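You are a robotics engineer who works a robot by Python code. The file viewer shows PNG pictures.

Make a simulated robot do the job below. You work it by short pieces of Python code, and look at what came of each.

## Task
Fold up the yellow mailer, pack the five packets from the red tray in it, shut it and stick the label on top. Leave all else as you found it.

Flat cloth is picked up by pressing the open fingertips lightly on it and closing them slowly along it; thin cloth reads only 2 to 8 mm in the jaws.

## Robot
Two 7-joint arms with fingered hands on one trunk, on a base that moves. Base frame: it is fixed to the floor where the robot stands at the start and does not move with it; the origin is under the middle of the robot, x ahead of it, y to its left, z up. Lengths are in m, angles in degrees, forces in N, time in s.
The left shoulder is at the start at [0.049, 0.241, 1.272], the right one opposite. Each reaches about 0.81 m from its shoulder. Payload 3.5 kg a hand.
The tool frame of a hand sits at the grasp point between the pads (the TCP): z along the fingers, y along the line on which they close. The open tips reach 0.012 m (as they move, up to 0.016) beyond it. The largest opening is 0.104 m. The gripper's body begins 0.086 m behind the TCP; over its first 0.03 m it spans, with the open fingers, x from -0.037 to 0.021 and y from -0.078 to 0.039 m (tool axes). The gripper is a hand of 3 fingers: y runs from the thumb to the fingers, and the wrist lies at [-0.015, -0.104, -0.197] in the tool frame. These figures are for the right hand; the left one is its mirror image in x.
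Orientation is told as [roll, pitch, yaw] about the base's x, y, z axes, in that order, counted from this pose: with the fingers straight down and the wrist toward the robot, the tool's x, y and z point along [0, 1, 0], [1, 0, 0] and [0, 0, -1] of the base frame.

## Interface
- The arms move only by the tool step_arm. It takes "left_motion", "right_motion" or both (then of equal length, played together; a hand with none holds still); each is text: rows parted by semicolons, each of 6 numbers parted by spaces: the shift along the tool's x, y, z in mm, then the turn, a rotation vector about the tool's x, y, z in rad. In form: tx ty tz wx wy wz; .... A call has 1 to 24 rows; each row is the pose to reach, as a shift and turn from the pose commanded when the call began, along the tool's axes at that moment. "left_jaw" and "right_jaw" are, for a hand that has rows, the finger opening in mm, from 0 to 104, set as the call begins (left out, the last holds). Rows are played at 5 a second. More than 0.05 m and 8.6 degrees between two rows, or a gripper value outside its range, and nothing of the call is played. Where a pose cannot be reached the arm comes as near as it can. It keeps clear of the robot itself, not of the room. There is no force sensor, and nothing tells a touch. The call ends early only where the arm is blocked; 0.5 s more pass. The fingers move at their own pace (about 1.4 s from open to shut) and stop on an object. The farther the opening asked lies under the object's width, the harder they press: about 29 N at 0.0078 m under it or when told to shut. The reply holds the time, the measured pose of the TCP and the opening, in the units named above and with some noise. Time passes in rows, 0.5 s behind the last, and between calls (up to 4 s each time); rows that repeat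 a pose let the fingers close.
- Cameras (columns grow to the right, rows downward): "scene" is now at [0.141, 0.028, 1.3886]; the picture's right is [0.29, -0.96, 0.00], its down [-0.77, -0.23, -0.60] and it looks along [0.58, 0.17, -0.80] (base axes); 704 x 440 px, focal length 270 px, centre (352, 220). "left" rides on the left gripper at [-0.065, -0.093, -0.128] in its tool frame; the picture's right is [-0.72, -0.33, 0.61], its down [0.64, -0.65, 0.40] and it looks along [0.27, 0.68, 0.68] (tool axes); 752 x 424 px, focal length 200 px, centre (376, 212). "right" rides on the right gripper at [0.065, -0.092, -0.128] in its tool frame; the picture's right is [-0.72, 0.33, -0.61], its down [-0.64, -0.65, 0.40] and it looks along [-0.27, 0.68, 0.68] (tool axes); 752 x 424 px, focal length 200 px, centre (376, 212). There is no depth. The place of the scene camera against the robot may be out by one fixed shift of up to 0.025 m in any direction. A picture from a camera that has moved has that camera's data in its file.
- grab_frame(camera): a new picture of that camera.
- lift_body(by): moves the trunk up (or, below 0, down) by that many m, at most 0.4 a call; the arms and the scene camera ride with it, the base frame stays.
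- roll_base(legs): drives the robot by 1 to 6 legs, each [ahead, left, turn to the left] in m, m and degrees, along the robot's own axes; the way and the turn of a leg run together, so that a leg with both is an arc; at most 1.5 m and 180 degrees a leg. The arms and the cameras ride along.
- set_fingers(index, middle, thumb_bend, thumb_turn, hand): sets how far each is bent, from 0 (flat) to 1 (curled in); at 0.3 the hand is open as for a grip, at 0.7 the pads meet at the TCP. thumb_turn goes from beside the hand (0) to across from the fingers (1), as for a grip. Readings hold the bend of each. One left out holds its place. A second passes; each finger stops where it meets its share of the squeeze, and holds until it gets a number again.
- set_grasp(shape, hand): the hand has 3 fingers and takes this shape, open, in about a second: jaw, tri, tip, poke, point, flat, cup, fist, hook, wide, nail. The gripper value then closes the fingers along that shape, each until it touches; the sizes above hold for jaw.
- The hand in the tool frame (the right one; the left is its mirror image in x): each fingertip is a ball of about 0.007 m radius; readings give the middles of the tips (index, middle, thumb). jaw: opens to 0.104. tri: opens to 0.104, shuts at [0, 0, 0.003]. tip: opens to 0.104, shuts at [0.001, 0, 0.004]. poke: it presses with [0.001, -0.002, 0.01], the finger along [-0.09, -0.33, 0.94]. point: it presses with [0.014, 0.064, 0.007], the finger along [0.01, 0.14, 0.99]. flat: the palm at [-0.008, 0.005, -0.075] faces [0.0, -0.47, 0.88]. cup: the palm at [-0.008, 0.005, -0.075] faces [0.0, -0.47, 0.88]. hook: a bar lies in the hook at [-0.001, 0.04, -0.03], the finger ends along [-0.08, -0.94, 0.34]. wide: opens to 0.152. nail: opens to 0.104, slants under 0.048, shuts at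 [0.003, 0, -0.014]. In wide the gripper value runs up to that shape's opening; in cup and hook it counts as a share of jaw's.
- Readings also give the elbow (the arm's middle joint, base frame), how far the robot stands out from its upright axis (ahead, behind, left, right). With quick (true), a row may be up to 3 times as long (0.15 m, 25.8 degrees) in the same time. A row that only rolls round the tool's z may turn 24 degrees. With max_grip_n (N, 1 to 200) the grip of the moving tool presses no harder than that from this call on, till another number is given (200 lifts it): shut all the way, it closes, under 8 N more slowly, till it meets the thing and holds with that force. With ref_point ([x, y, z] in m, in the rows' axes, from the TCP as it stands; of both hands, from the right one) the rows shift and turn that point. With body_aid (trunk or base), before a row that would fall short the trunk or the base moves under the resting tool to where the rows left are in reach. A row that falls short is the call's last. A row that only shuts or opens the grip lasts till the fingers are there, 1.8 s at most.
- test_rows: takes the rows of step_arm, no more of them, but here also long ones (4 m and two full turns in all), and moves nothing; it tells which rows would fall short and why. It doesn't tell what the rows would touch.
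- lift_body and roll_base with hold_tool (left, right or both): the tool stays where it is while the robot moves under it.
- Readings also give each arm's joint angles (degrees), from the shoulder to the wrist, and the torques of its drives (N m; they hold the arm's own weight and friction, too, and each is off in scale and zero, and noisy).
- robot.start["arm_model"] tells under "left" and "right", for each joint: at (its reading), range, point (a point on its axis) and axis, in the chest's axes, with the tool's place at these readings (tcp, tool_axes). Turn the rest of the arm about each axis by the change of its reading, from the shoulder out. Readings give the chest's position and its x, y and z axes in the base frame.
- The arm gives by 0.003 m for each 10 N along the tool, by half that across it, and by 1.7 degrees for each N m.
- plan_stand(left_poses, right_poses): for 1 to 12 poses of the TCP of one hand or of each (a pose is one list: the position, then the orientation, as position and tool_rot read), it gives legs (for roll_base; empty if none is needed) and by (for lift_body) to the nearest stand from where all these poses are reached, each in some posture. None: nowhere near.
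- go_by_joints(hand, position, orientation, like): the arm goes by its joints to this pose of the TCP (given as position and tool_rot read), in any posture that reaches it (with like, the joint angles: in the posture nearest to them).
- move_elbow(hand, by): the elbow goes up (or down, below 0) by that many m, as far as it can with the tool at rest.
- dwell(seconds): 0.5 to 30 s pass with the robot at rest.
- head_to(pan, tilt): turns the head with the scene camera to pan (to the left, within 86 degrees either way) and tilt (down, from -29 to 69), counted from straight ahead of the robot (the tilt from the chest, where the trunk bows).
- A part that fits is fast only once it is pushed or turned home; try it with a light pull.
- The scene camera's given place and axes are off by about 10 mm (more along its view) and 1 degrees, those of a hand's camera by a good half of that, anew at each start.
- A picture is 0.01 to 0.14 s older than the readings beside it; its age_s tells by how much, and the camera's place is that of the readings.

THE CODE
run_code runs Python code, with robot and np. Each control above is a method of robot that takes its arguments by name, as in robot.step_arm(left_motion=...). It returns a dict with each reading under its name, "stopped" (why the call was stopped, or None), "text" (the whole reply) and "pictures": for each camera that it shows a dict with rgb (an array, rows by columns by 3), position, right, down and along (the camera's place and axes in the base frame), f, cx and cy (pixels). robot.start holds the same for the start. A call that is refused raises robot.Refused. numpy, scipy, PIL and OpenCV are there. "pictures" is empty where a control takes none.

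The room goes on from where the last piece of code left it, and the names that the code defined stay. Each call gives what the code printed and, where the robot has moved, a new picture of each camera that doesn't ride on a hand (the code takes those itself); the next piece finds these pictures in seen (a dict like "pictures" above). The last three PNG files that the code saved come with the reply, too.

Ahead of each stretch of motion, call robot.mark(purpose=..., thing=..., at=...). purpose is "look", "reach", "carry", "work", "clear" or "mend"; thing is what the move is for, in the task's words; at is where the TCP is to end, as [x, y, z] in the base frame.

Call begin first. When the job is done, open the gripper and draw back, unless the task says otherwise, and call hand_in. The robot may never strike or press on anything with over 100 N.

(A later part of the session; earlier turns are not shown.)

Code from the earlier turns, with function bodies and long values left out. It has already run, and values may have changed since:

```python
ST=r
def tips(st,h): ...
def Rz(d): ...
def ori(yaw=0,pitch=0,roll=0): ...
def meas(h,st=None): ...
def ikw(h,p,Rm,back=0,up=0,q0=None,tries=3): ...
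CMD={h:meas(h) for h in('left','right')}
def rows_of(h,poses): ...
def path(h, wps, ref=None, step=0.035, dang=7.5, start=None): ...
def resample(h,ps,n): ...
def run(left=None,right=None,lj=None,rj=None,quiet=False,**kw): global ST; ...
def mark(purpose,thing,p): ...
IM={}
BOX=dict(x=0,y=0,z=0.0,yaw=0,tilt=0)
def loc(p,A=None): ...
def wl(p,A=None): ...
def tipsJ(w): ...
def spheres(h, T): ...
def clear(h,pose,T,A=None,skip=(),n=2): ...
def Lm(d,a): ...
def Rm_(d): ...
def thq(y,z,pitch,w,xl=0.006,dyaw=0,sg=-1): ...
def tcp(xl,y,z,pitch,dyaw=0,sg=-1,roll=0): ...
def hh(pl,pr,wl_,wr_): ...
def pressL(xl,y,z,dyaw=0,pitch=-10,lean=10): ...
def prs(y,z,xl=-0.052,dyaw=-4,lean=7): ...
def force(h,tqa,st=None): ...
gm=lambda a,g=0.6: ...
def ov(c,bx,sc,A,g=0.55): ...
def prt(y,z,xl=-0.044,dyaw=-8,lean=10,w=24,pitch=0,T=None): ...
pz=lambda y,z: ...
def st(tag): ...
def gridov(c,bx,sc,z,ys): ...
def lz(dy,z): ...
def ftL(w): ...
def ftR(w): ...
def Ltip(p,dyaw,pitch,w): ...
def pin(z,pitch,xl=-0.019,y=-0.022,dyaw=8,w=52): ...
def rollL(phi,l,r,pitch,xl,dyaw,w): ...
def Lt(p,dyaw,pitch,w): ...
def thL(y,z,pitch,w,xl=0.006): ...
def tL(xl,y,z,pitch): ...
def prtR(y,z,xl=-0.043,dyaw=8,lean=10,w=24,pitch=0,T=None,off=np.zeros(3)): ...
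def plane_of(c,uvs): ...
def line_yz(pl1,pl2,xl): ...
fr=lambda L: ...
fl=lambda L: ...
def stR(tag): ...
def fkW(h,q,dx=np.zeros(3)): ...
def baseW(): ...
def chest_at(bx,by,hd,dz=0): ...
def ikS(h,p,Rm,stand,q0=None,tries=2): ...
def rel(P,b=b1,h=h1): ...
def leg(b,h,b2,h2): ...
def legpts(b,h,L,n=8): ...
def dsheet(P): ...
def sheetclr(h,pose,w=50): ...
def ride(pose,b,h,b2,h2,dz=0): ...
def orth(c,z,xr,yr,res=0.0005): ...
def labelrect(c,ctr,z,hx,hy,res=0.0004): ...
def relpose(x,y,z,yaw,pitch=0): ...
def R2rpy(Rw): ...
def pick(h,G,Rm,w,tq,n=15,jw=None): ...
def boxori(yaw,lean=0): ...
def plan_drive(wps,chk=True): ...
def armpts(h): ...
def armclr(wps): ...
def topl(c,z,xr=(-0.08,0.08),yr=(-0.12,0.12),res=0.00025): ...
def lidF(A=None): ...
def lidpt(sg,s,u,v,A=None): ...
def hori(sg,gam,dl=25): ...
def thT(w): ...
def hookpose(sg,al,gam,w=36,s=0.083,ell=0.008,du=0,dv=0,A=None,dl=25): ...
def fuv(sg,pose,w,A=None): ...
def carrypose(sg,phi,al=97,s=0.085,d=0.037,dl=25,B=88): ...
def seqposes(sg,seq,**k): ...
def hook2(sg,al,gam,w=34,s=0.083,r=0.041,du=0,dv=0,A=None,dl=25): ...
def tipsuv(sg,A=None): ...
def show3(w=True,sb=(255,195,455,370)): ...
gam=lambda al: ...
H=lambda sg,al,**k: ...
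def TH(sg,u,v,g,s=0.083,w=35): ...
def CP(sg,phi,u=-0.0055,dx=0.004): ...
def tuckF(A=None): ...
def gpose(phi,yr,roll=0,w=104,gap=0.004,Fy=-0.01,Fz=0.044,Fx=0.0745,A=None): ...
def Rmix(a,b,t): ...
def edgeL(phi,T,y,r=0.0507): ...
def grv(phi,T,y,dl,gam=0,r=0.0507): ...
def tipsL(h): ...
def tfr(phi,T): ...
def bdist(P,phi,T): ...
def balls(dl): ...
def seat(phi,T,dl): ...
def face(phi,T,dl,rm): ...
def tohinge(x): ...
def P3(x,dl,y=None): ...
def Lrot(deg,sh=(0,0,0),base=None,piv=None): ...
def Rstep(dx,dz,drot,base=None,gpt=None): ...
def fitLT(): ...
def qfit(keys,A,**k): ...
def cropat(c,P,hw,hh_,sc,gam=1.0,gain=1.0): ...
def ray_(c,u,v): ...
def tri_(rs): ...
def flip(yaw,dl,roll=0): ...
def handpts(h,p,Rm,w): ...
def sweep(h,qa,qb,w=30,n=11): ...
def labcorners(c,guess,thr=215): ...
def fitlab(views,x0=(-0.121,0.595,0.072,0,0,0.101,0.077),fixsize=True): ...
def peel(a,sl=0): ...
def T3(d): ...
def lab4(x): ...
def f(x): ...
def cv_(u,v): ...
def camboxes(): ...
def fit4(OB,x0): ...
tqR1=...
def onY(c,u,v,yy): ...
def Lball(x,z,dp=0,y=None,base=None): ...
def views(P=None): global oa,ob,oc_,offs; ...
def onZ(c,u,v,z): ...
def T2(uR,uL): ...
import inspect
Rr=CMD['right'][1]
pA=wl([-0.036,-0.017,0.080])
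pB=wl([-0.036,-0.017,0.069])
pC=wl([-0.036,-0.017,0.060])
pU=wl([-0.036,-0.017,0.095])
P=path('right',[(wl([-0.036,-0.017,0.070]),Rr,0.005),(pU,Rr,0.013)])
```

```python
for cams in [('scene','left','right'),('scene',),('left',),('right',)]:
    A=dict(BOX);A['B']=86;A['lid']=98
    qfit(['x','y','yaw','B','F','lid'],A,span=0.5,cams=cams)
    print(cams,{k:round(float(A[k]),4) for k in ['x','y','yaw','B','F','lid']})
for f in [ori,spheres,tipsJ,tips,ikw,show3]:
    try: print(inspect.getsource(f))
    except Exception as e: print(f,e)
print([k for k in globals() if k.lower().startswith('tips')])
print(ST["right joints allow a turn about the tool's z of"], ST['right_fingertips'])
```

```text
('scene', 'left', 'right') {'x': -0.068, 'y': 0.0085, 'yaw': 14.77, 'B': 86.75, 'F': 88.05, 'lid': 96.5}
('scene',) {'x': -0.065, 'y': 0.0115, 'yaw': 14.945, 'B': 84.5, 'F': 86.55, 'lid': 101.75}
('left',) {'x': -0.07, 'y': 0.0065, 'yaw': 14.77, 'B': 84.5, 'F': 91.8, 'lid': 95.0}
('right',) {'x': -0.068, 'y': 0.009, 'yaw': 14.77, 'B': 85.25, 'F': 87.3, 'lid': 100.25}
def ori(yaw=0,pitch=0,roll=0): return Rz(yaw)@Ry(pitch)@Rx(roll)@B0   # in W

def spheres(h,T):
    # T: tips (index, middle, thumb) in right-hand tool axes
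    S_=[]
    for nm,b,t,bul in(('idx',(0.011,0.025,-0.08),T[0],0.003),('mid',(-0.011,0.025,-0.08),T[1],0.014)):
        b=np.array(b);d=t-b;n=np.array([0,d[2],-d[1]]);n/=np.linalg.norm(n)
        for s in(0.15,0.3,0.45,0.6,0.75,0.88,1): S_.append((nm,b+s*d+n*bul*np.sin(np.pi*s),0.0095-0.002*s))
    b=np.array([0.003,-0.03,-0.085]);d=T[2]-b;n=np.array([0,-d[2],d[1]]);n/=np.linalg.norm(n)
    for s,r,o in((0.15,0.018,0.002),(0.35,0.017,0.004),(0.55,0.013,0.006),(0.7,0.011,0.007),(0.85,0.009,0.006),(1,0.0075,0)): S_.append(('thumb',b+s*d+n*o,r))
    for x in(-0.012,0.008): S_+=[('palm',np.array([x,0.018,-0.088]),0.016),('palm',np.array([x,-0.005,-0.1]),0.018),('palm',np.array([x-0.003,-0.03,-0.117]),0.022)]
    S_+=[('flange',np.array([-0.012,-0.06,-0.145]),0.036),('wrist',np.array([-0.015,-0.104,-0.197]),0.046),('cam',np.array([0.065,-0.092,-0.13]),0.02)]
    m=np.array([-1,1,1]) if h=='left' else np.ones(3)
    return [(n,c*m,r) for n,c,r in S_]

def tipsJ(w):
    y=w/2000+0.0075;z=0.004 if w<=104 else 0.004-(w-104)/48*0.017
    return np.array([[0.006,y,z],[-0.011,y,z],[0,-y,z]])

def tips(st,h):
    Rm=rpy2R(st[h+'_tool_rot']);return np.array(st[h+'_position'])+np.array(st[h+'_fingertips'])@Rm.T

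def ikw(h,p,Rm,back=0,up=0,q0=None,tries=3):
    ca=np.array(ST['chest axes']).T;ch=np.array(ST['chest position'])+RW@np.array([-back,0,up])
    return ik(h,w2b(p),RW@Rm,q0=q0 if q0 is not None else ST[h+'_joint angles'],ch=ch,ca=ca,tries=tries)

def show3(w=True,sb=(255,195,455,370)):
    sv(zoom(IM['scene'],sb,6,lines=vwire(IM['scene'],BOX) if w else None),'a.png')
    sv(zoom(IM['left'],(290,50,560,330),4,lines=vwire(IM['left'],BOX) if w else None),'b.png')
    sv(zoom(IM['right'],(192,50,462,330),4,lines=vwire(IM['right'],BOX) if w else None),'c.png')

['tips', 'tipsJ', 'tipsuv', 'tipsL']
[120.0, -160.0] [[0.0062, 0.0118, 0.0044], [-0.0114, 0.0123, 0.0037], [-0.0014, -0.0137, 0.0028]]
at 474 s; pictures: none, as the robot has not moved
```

```python
BOX.update(x=-0.068,y=0.0088,yaw=14.8,B=85.0,F=88.0,lid=99.5);RB=Rz(BOX['yaw'])
Rg=ori(BOX['yaw'])
print((RB.T@Rg).round(2))
pG0=wl([0.0015,-0.022,0.072]);pG1=wl([0.0015,-0.022,0.040]);pG2=wl([0.0465,-0.022,0.040])
Rm_=Rmix(Rr,Rg,0.6)
P1=path('right',[(wl([-0.012,-0.020,0.092]),Rm_),(pG0,Rg)])
P2=path('right',[(pG1,Rg,0.011),(pG2,Rg,0.012)],start=(pG0,Rg))
print(len(P1),len(P2),robot.test_rows(right_motion=rows_of('right',P1+P2))['text'][:400])
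print([hh(CMD['left'],p,22,152) for p in (P1[5],P1[-1],P2[2],P2[-1])])
print([clear('right',p,tipsJ(104),BOX,(),1) for p in P1[::3]+[P1[-1]]])
print(clear('right',(pG1,Rg),tipsJ(152),BOX,(),4))
```

```text
[[-0.  1.  0.]
 [ 1. -0.  0.]
 [ 0.  0. -1.]]
13 7 every row is in reach
right fingertips at the last pose, as now bent (base frame): [[0.623, 0.084, 0.838], [0.632, 0.069, 0.838], [0.606, 0.064, 0.839]]
[(123.7, 'thumb', 'idx'), (102.0, 'thumb', 'cam'), (93.4, 'mid', 'cam'), (88.5, 'thumb', 'cam')]
[[(30.5, 'thumb', 'IR')], [(26.6, 'thumb', 'F')], [(23.1, 'thumb', 'F')], [(14.6, 'thumb', 'F')], [(2.8, 'idx', 'lid')], [(2.8, 'idx', 'lid')]]
[(2.8, 'idx', 'B'), (2.8, 'idx', 'lid'), (7.1, 'thumb', 'F'), (21.5, 'thumb', 'T')]
at 474 s; pictures: scene
```

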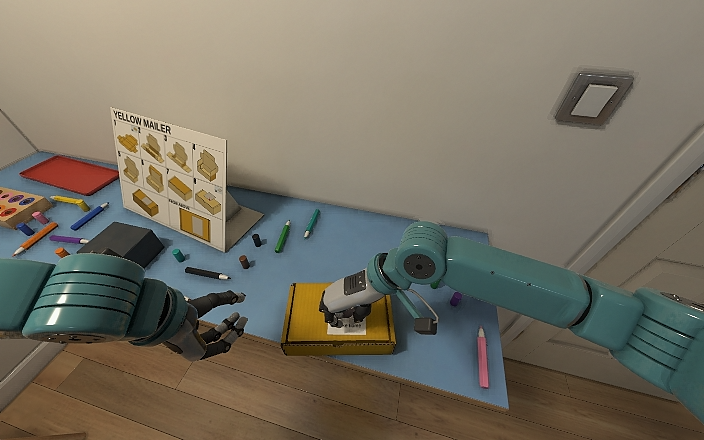

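```python
pG0=wl([0.003,-0.022,0.072])
P1=path('right',[(wl([-0.012,-0.020,0.092]),Rm_),(pG0,Rg)])
mark('reach','yellow mailer',wl([0.003,-0.022,0.040]))
run(right=P1,rj=152)
tqG=np.array(ST['right_joint torques'])
print(tipsL('right').round(4),ST['right_fingertips'],ST['right_gripper_width'])
views()
```

```text
t 476.6
right p [-0.0609 -0.011   0.0719] err mm [-1.4  0.7 -0.1] deg [ 0.  -0.   0.1] w 0.1511 bend [0.14, 0.16, 0.0, 1.0] 
   q [33.2, 9.7, -63.4, 104.5, -3.1, -91.9, 63.3] tq [9.75, -2.92, 2.24, 5.43, -0.59, 0.43, 0.05] 
   tips [[0.0172, 0.0162, 0.0856], [0.0225, -0.0019, 0.0851], [-0.142, -0.0328, 0.0873]]
[[ 0.0842 -0.0146  0.0856]
 [ 0.0848 -0.0335  0.0851]
 [-0.0822 -0.0213  0.0873]] [[0.0062, 0.0824, -0.0137], [-0.0127, 0.0829, -0.0132], [-0.0002, -0.084, -0.0154]] 0.1511
at 477 s; pictures: scene, a.png, b.png, c.png
```

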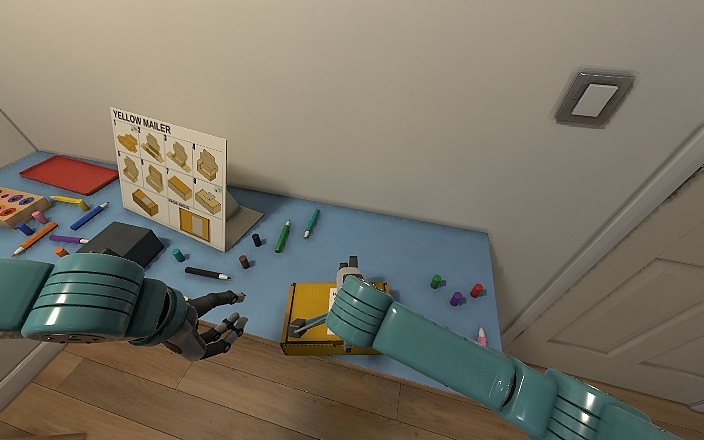

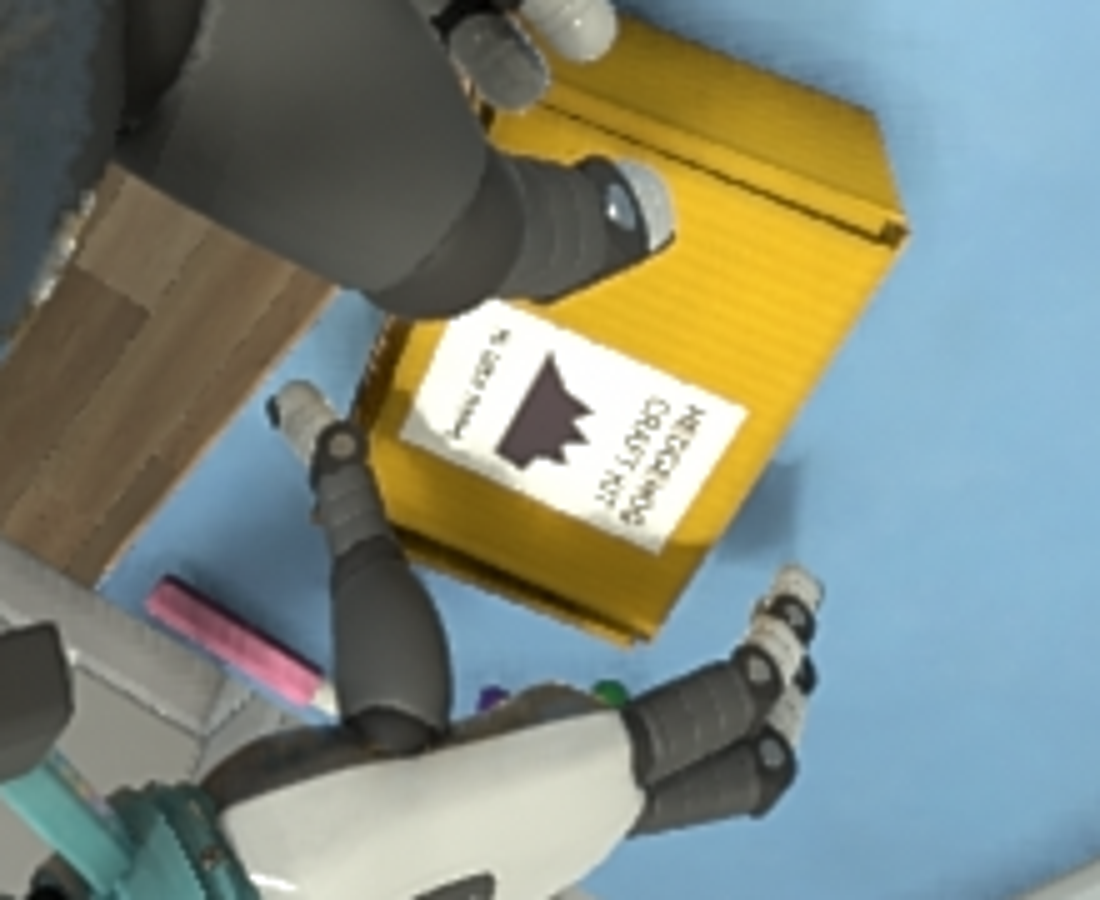

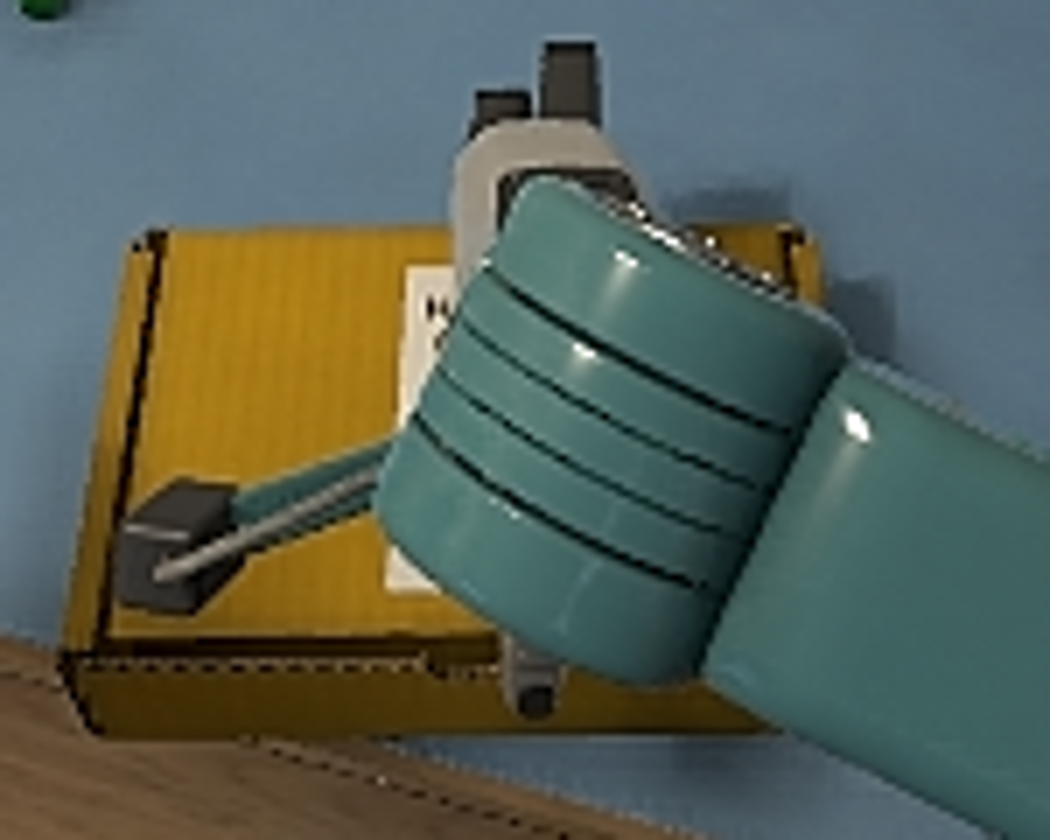

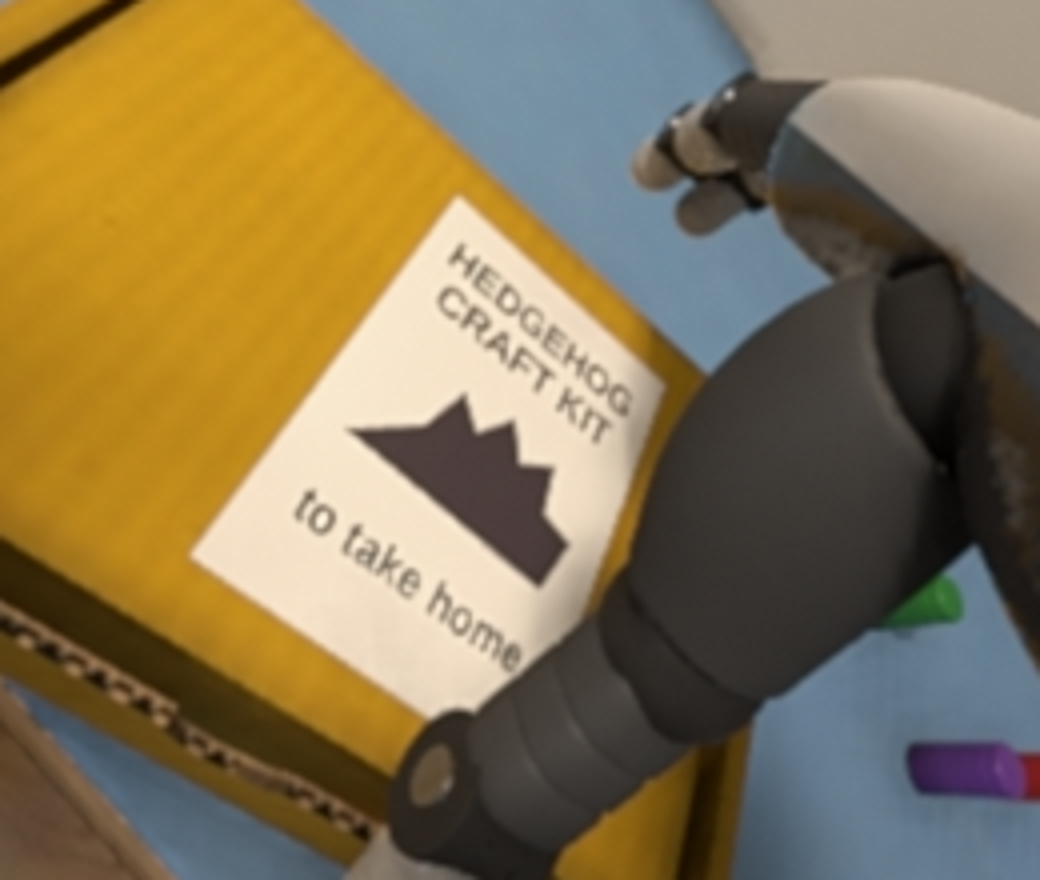

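```python
pG1=wl([0.0008,-0.023,0.043])
P=path('right',[(wl([0.0008,-0.023,0.054]),Rg,0.010),(pG1,Rg,0.006)])
run(right=P,quiet=True)
print(loc(meas('right')[0]).round(4),force('right',tqG),tipsL('right').round(4))
mark('work','yellow mailer',pG1)
run(right=[(pG1,Rg)]*3,rj=120,max_grip_n=6)
print(loc(meas('right')[0]).round(4),force('right',tqG),tipsL('right').round(4))
views()
```

```text
[-0.0009 -0.0223  0.0428] [-0.1  1.1 -1.4] [[ 0.0815 -0.0159  0.0565]
 [ 0.082  -0.0348  0.056 ]
 [-0.0849 -0.0226  0.0582]]
t 479.1
right p [-0.0612 -0.0131  0.0451] err mm [0.1 0.2 2.1] deg [0.1 0.  0.1] w 0.1385 bend [0.2, 0.22, 0.0, 1.0] 
   q [32.0, 10.3, -65.1, 100.8, -4.3, -87.2, 65.4] tq [7.7, -2.03, 1.79, 4.65, -0.42, 0.42, 0.1] 
   tips [[0.0099, 0.0123, 0.0518], [0.0131, -0.0049, 0.0519], [-0.1365, -0.0331, 0.0544]]
[ 0.001  -0.0229  0.0451] [-0.9 -0.7 -3.2] [[ 0.0762 -0.0165  0.0518]
 [ 0.0749 -0.034   0.0519]
 [-0.0769 -0.023   0.0544]]
at 479 s; pictures: scene, a.png, b.png, c.png
```

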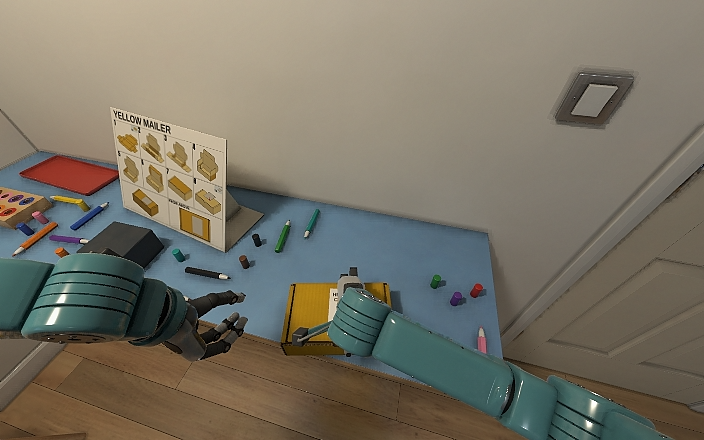

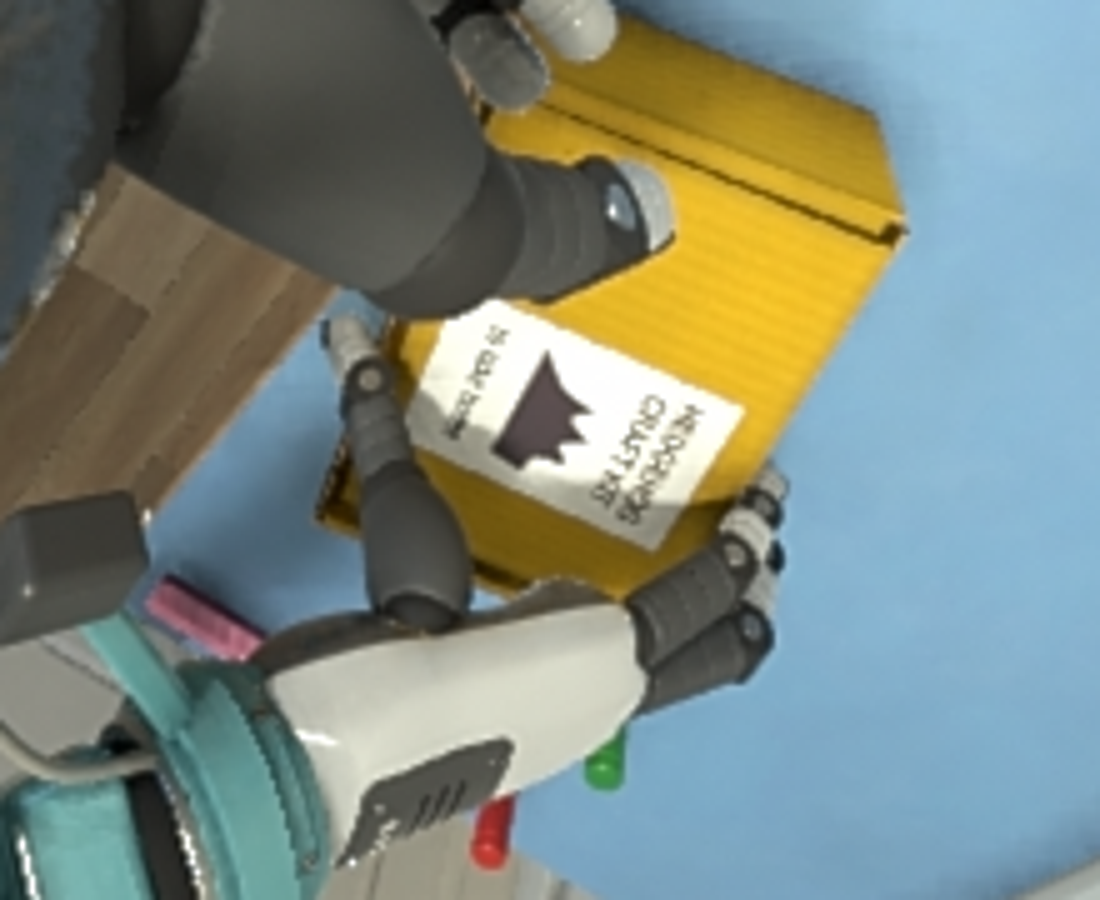

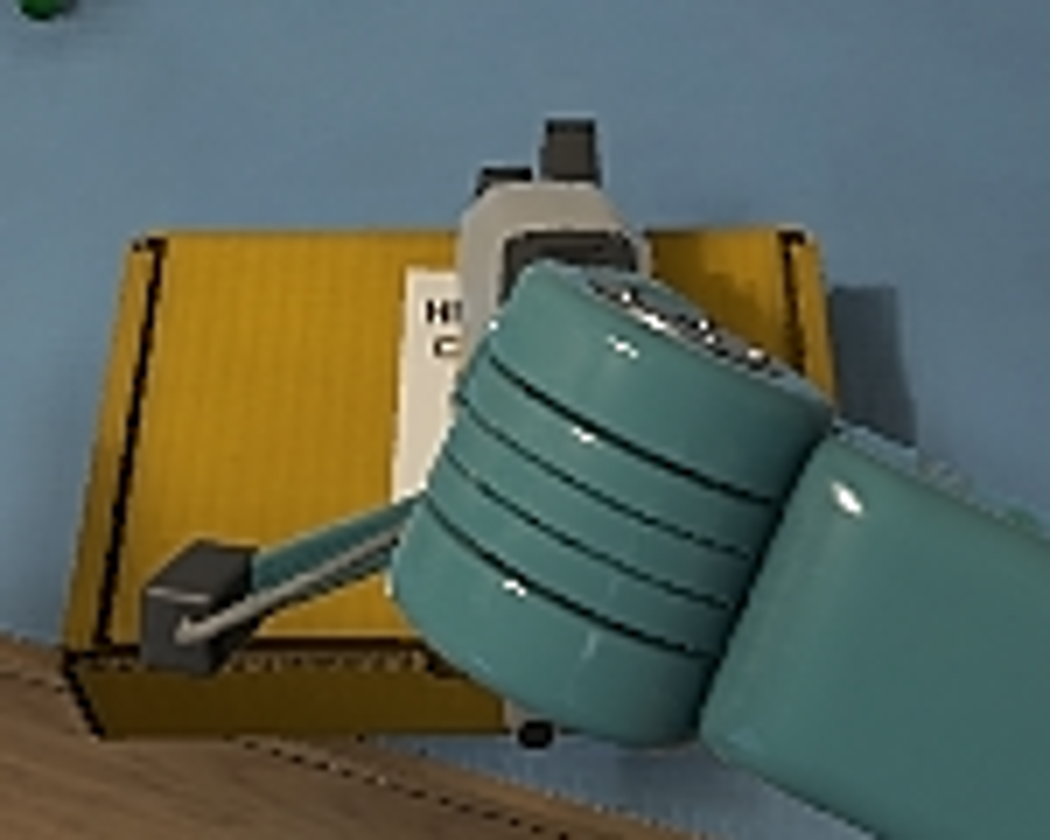

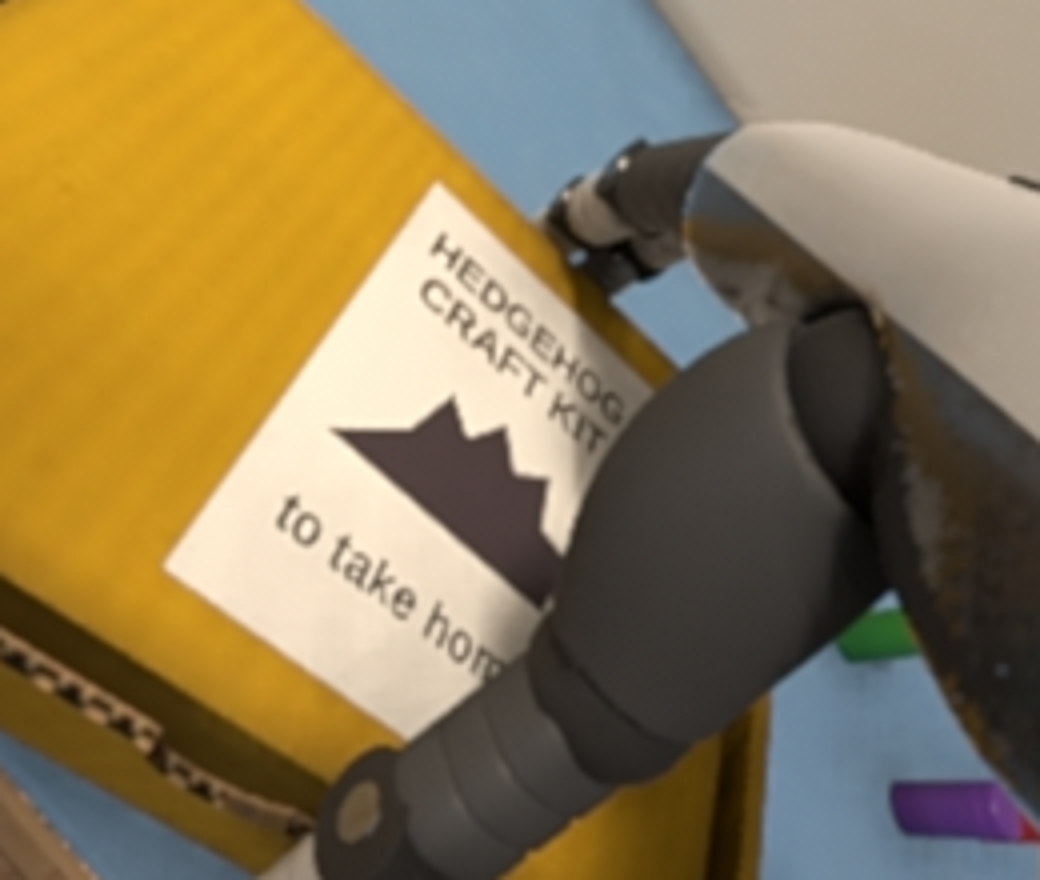

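```python
pG2=wl([0.0458,-0.023,0.044])
P=path('right',[(wl([0.004,-0.023,0.044]),Rg,0.004),(wl([0.042,-0.023,0.044]),Rg,0.008),(pG2,Rg,0.004)])
mark('carry','yellow mailer',pG2)
run(right=P,rj=120,max_grip_n=10)
print(loc(meas('right')[0]).round(4),force('right',tqG),tipsL('right').round(4))
BOX0=dict(BOX)
c=wl([0.045,0,0]);BOX.update(x=float(c[0]),y=float(c[1]))
views()
for cams in [('scene','left','right'),('scene',),('left',),('right',)]:
    A=dict(BOX);A['B']=87;A['lid']=97
    qfit(['x','y','yaw','B','F','lid'],A,span=0.7,cams=cams)
    print(cams,{k:round(float(A[k]),4) for k in ['x','y','yaw','B','F','lid']})
```

```text
t 480.9
right p [-0.02   -0.0005  0.0445] err mm [-2.1  1.2  0.5] deg [-0.   0.1  0.2] w 0.1372 bend [0.21, 0.22, 0.0, 1.0] 
   q [36.2, 8.0, -62.1, 92.2, -0.9, -82.4, 62.1] tq [9.78, -2.52, 2.47, 4.52, -0.5, 0.52, 0.11] 
   tips [[0.0504, 0.0249, 0.0514], [0.0544, 0.0084, 0.0503], [-0.0952, -0.0207, 0.0539]]
[ 0.044  -0.0213  0.0445] [ 2.5  1.5 -2.9] [[ 0.1185 -0.0147  0.0514]
 [ 0.1182 -0.0316  0.0503]
 [-0.0338 -0.0215  0.0539]]
('scene', 'left', 'right') {'x': -0.0273, 'y': 0.0175, 'yaw': 15.465, 'B': 88.5, 'F': 88.75, 'lid': 94.15}
('scene',) {'x': -0.0233, 'y': 0.0217, 'yaw': 14.975, 'B': 86.25, 'F': 67.9, 'lid': 99.85}
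('left',) {'x': -0.0287, 'y': 0.0171, 'yaw': 15.255, 'B': 86.4, 'F': 92.8, 'lid': 95.5}
('right',) {'x': -0.0268, 'y': 0.0171, 'yaw': 15.43, 'B': 89.7, 'F': 87.25, 'lid': 92.05}
at 481 s; pictures: scene, a.png, b.png, c.png
```

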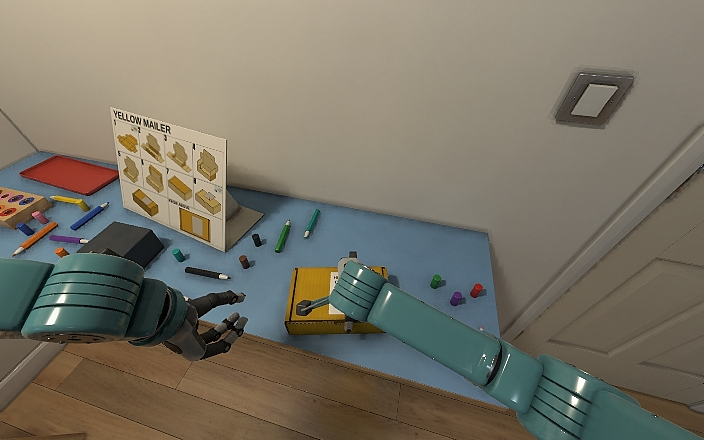

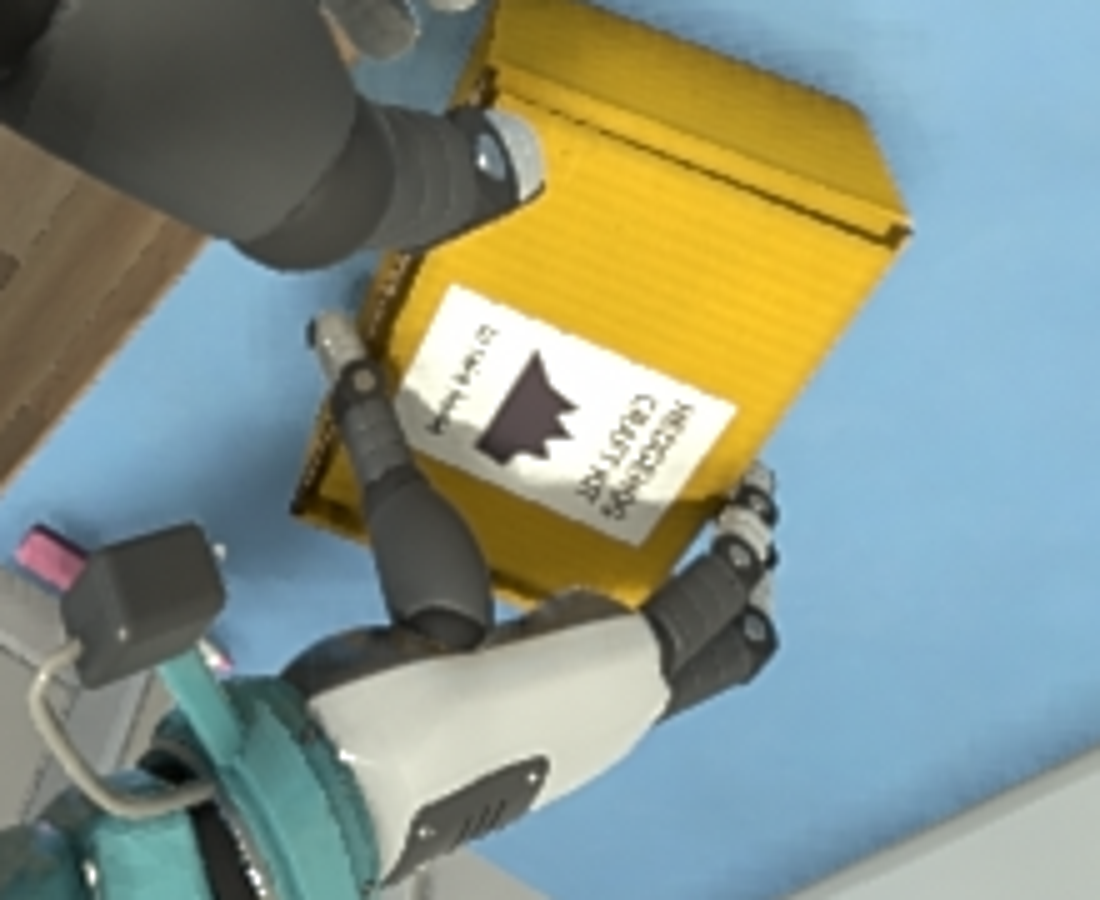

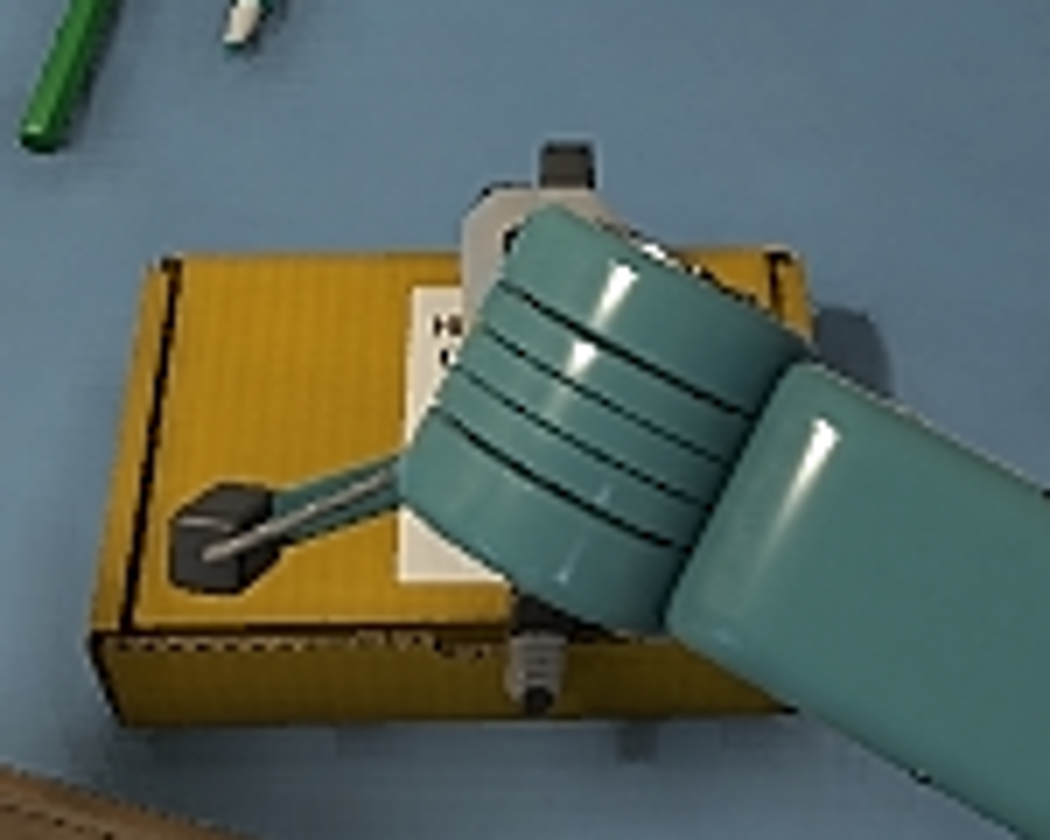

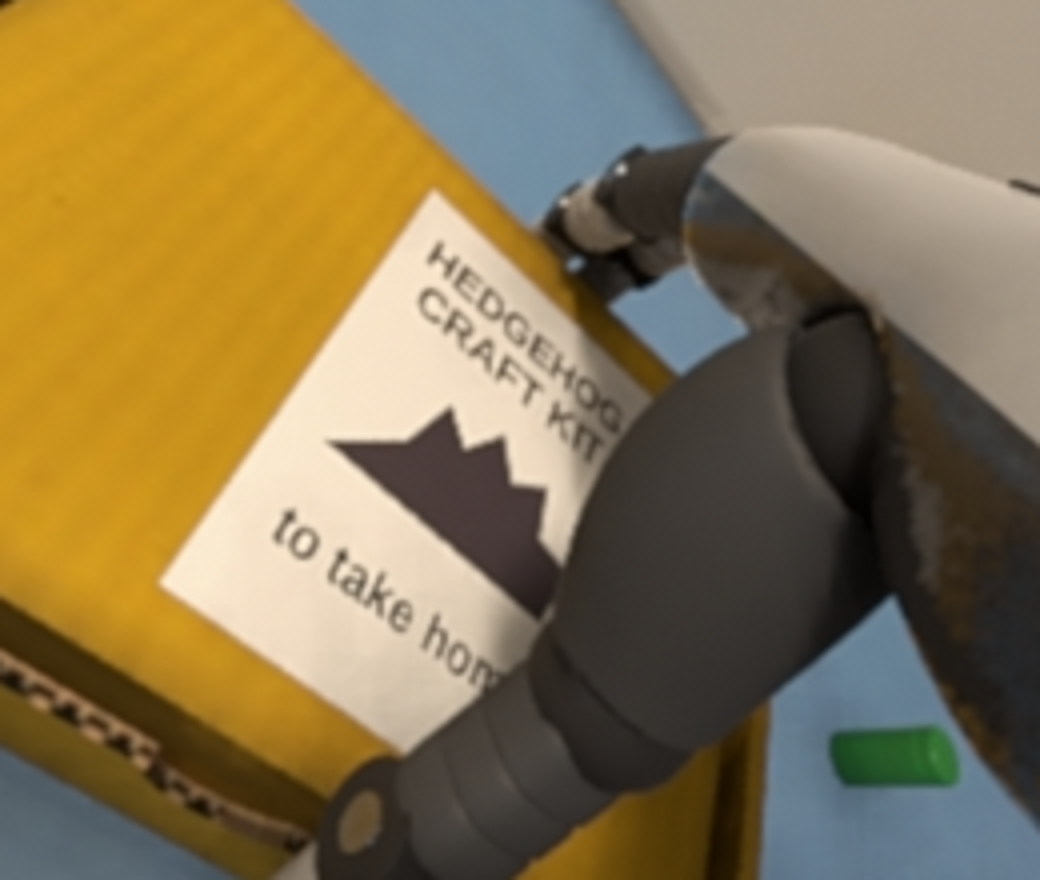

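```python
BOX.update(x=-0.0273,y=0.0175,yaw=15.4,B=88.0,F=88.7,lid=95.0);RB=Rz(BOX['yaw'])
p0=CMD['right'][0]
pU1=p0+np.array([0,0,0.03]);pU2=p0+np.array([-0.005,-0.02,0.075])
P=[(p0,Rg)]*2+path('right',[(pU1,Rg,0.010),(pU2,Rg,0.018)])
mark('clear','yellow mailer',pU2)
run(right=P,rj=152,max_grip_n=200)
views()
for cams in [('scene','left','right'),('left',),('right',)]:
    A=dict(BOX)
    qfit(['x','y','yaw','B','F','lid'],A,span=0.5,cams=cams)
    print(cams,{k:round(float(A[k]),4) for k in ['x','y','yaw','B','F','lid']})
```

```text
t 483.8
right p [-0.0216 -0.0222  0.118 ] err mm [ 1.2 -0.5 -1. ] deg [ 0.  -0.1  0.1] w 0.1514 bend [0.14, 0.16, 0.0, 1.0] 
   q [39.2, 11.4, -58.5, 106.5, 4.0, -95.2, 59.2] tq [10.51, -2.34, 2.9, 5.09, -0.46, 0.37, 0.06] 
   tips [[0.0577, 0.005, 0.1317], [0.0609, -0.0106, 0.1312], [-0.1026, -0.0433, 0.1336]]
('scene', 'left', 'right') {'x': -0.0243, 'y': 0.018, 'yaw': 15.575, 'B': 89.5, 'F': 88.7, 'lid': 93.5}
('left',) {'x': -0.0263, 'y': 0.0175, 'yaw': 15.75, 'B': 88.0, 'F': 89.45, 'lid': 94.25}
('right',) {'x': -0.0243, 'y': 0.018, 'yaw': 15.575, 'B': 89.5, 'F': 87.95, 'lid': 92.75}
at 484 s; pictures: scene, a.png, b.png, c.png
```

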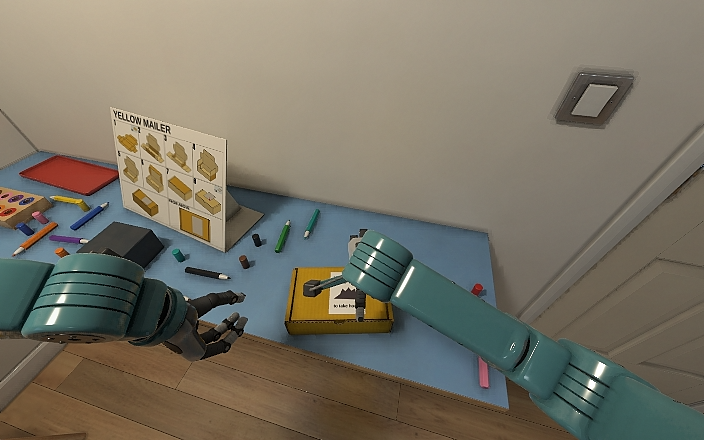

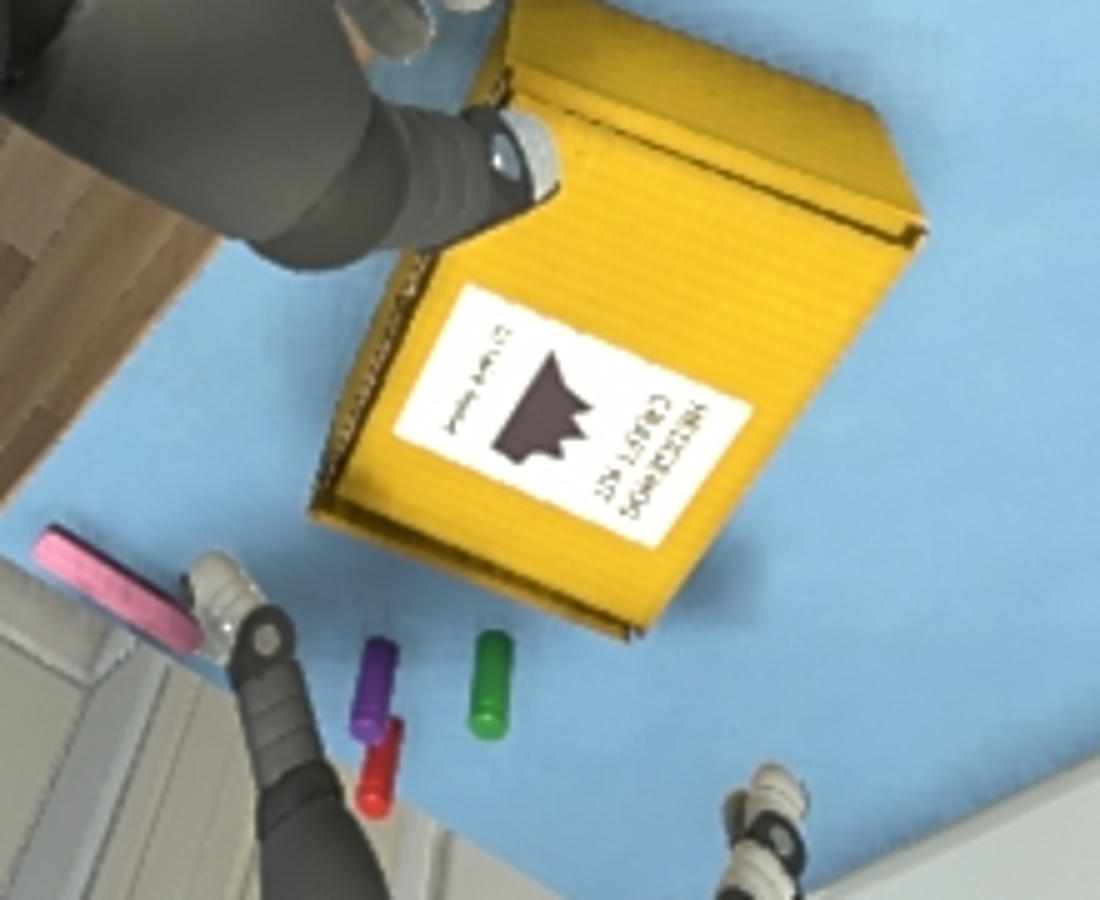

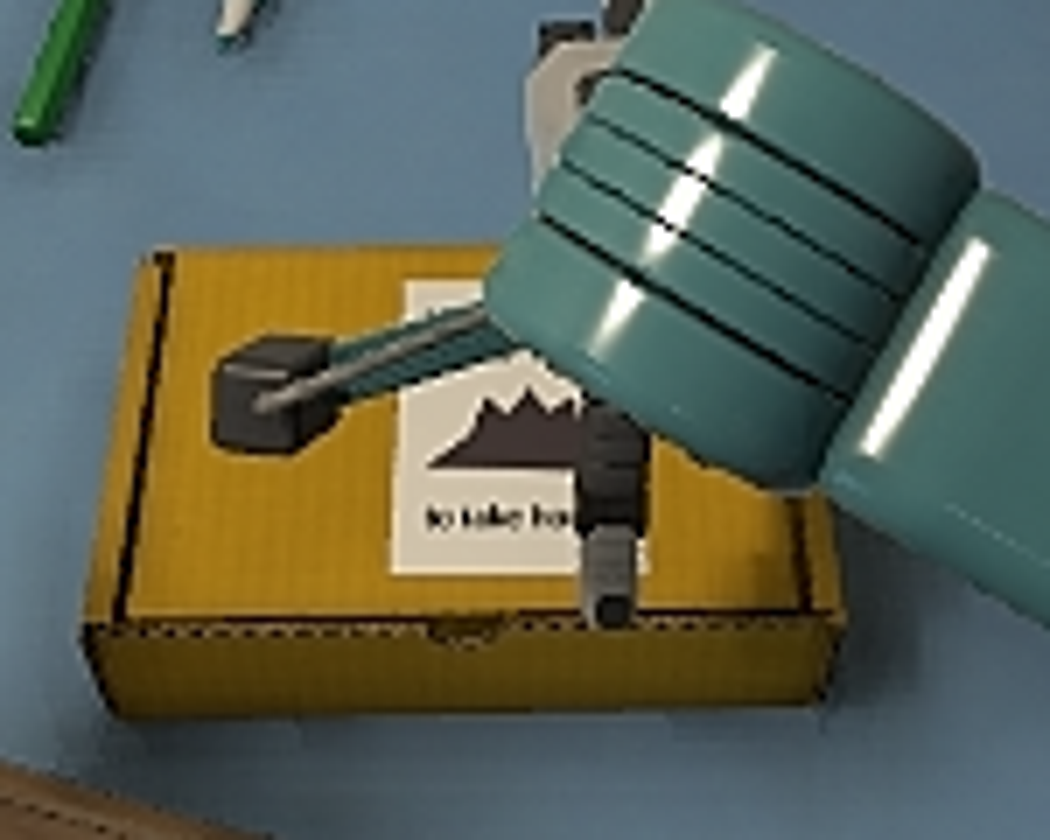

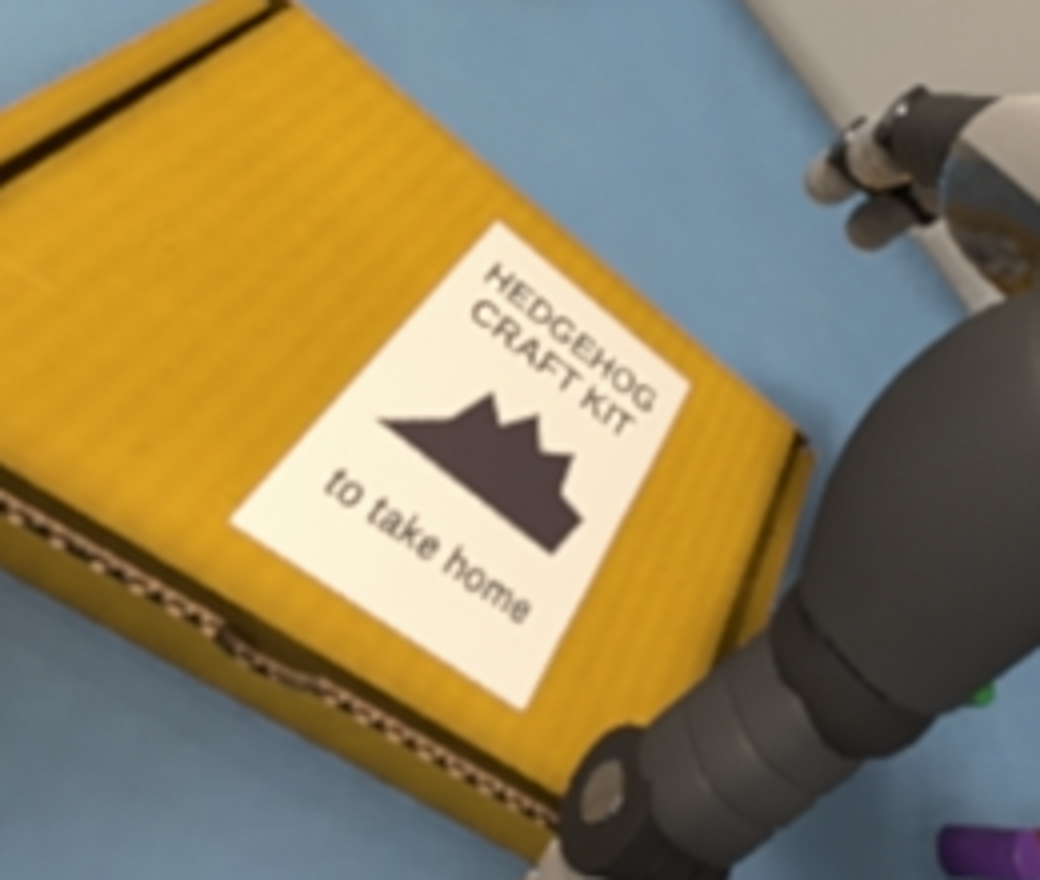

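```python
pRr=np.array([-0.075,-0.21,0.17]);pLr=np.array([-0.185,0.225,0.19])
PR=path('right',[(pRr,Rg,0.03)]);PL=path('left',[(pLr,CMD['left'][1],0.012)])
n=max(len(PR),len(PL));PR=resample('right',PR,n);PL=resample('left',PL,n)
t=robot.test_rows(right_motion=rows_of('right',PR),left_motion=rows_of('left',PL))['text'];print(n,t[:400])
if 'every row is in reach' in t and 'short' not in t:
    mark('clear','yellow mailer',pRr)
    run(left=PL,right=PR,lj=104)
    views()
    from PIL import Image
    im=Image.fromarray(np.clip(IM['scene']['rgb'],0,255).astype(np.uint8)).crop((0,90,530,420)).resize((1590,990),Image.LANCZOS);im.save('c.png')
```

```text
7 right hand would fall short: row 7 (row 7: joint 4 at its end (1 is at the shoulder); short by 0.01 m and 0.0 degrees; the last pose is in reach with the trunk moved by 0.05 m; with body_aid the robot looks for a place from which the rows are in reach)
left fingertips at the last pose, as now bent (base frame): [[0.382, 0.241, 0.976], [0.383, 0.224, 0.977], [0.402, 0.24, 1.007]]
right fingertips a
at 484 s; pictures: scene
```

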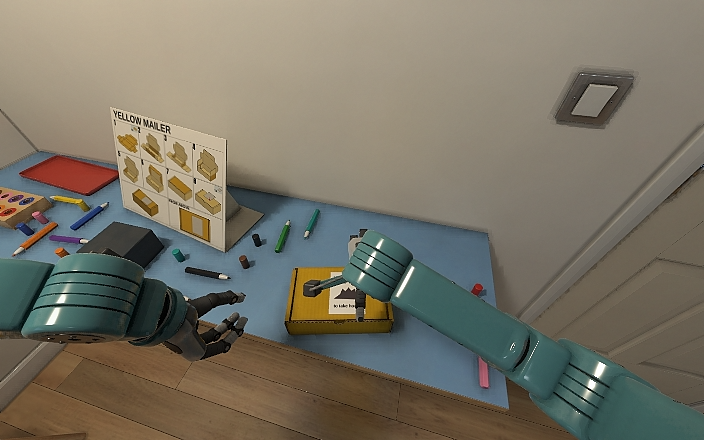

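```python
pRr=np.array([-0.035,-0.20,0.16])
PR=path('right',[(pRr,Rg,0.028)]);PL=path('left',[(pLr,CMD['left'][1],0.012)])
n=max(len(PR),len(PL));PR=resample('right',PR,n);PL=resample('left',PL,n)
t=robot.test_rows(right_motion=rows_of('right',PR),left_motion=rows_of('left',PL))['text'];print(n,t[:300])
if 'short' not in t:
    mark('clear','yellow mailer',pRr)
    run(left=PL,right=PR,lj=104)
    views()
    from PIL import Image
    im=Image.fromarray(np.clip(IM['scene']['rgb'],0,255).astype(np.uint8)).crop((0,90,530,420)).resize((1590,990),Image.LANCZOS);im.save('c.png')
```

```text
7 every row is in reach
left fingertips at the last pose, as now bent (base frame): [[0.382, 0.241, 0.976], [0.383, 0.224, 0.977], [0.402, 0.24, 1.007]]
right fingertips at the last pose, as now bent (base frame): [[0.726, -0.074, 0.976], [0.735, -0.089, 0.975], [0.588, -0.169, 0.977]]
t 486.2
left p [-0.1848  0.2251  0.191 ] err mm [0.2 0.1 1. ] deg [-0.   0.   0.2] w 0.1031 bend [0.33, 0.3, 0.3, 0.98] 
   q [94.4, 82.2, -111.1, 142.5, -114.9, 59.6, 39.7] tq [3.83, 0.7, 5.36, 1.63, -0.22, -0.1, 0.05] 
   tips [[-0.2114, 0.2334, 0.1439], [-0.2186, 0.2162, 0.1409], [-0.1493, 0.2222, 0.2395]]
right p [-0.0358 -0.2013  0.1593] err mm [-0.8 -1.3 -0.7] deg [0.  0.  0.1] w 0.1514 bend [0.14, 0.16, 0.0, 1.0] 
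   q [27.8, 43.8, -42.7, 136.5, 19.6, -94.0, 56.9] tq [8.11, 2.61, 3.34, 4.08, -0.48, 0.46, 0.11] 
   tips [[0.0435, -0.174, 0.1729], [0.0468, -0.1896, 0.1724], [-0.1167, -0.2224, 0.175]]
at 486 s; pictures: scene, a.png, b.png, c.png
```

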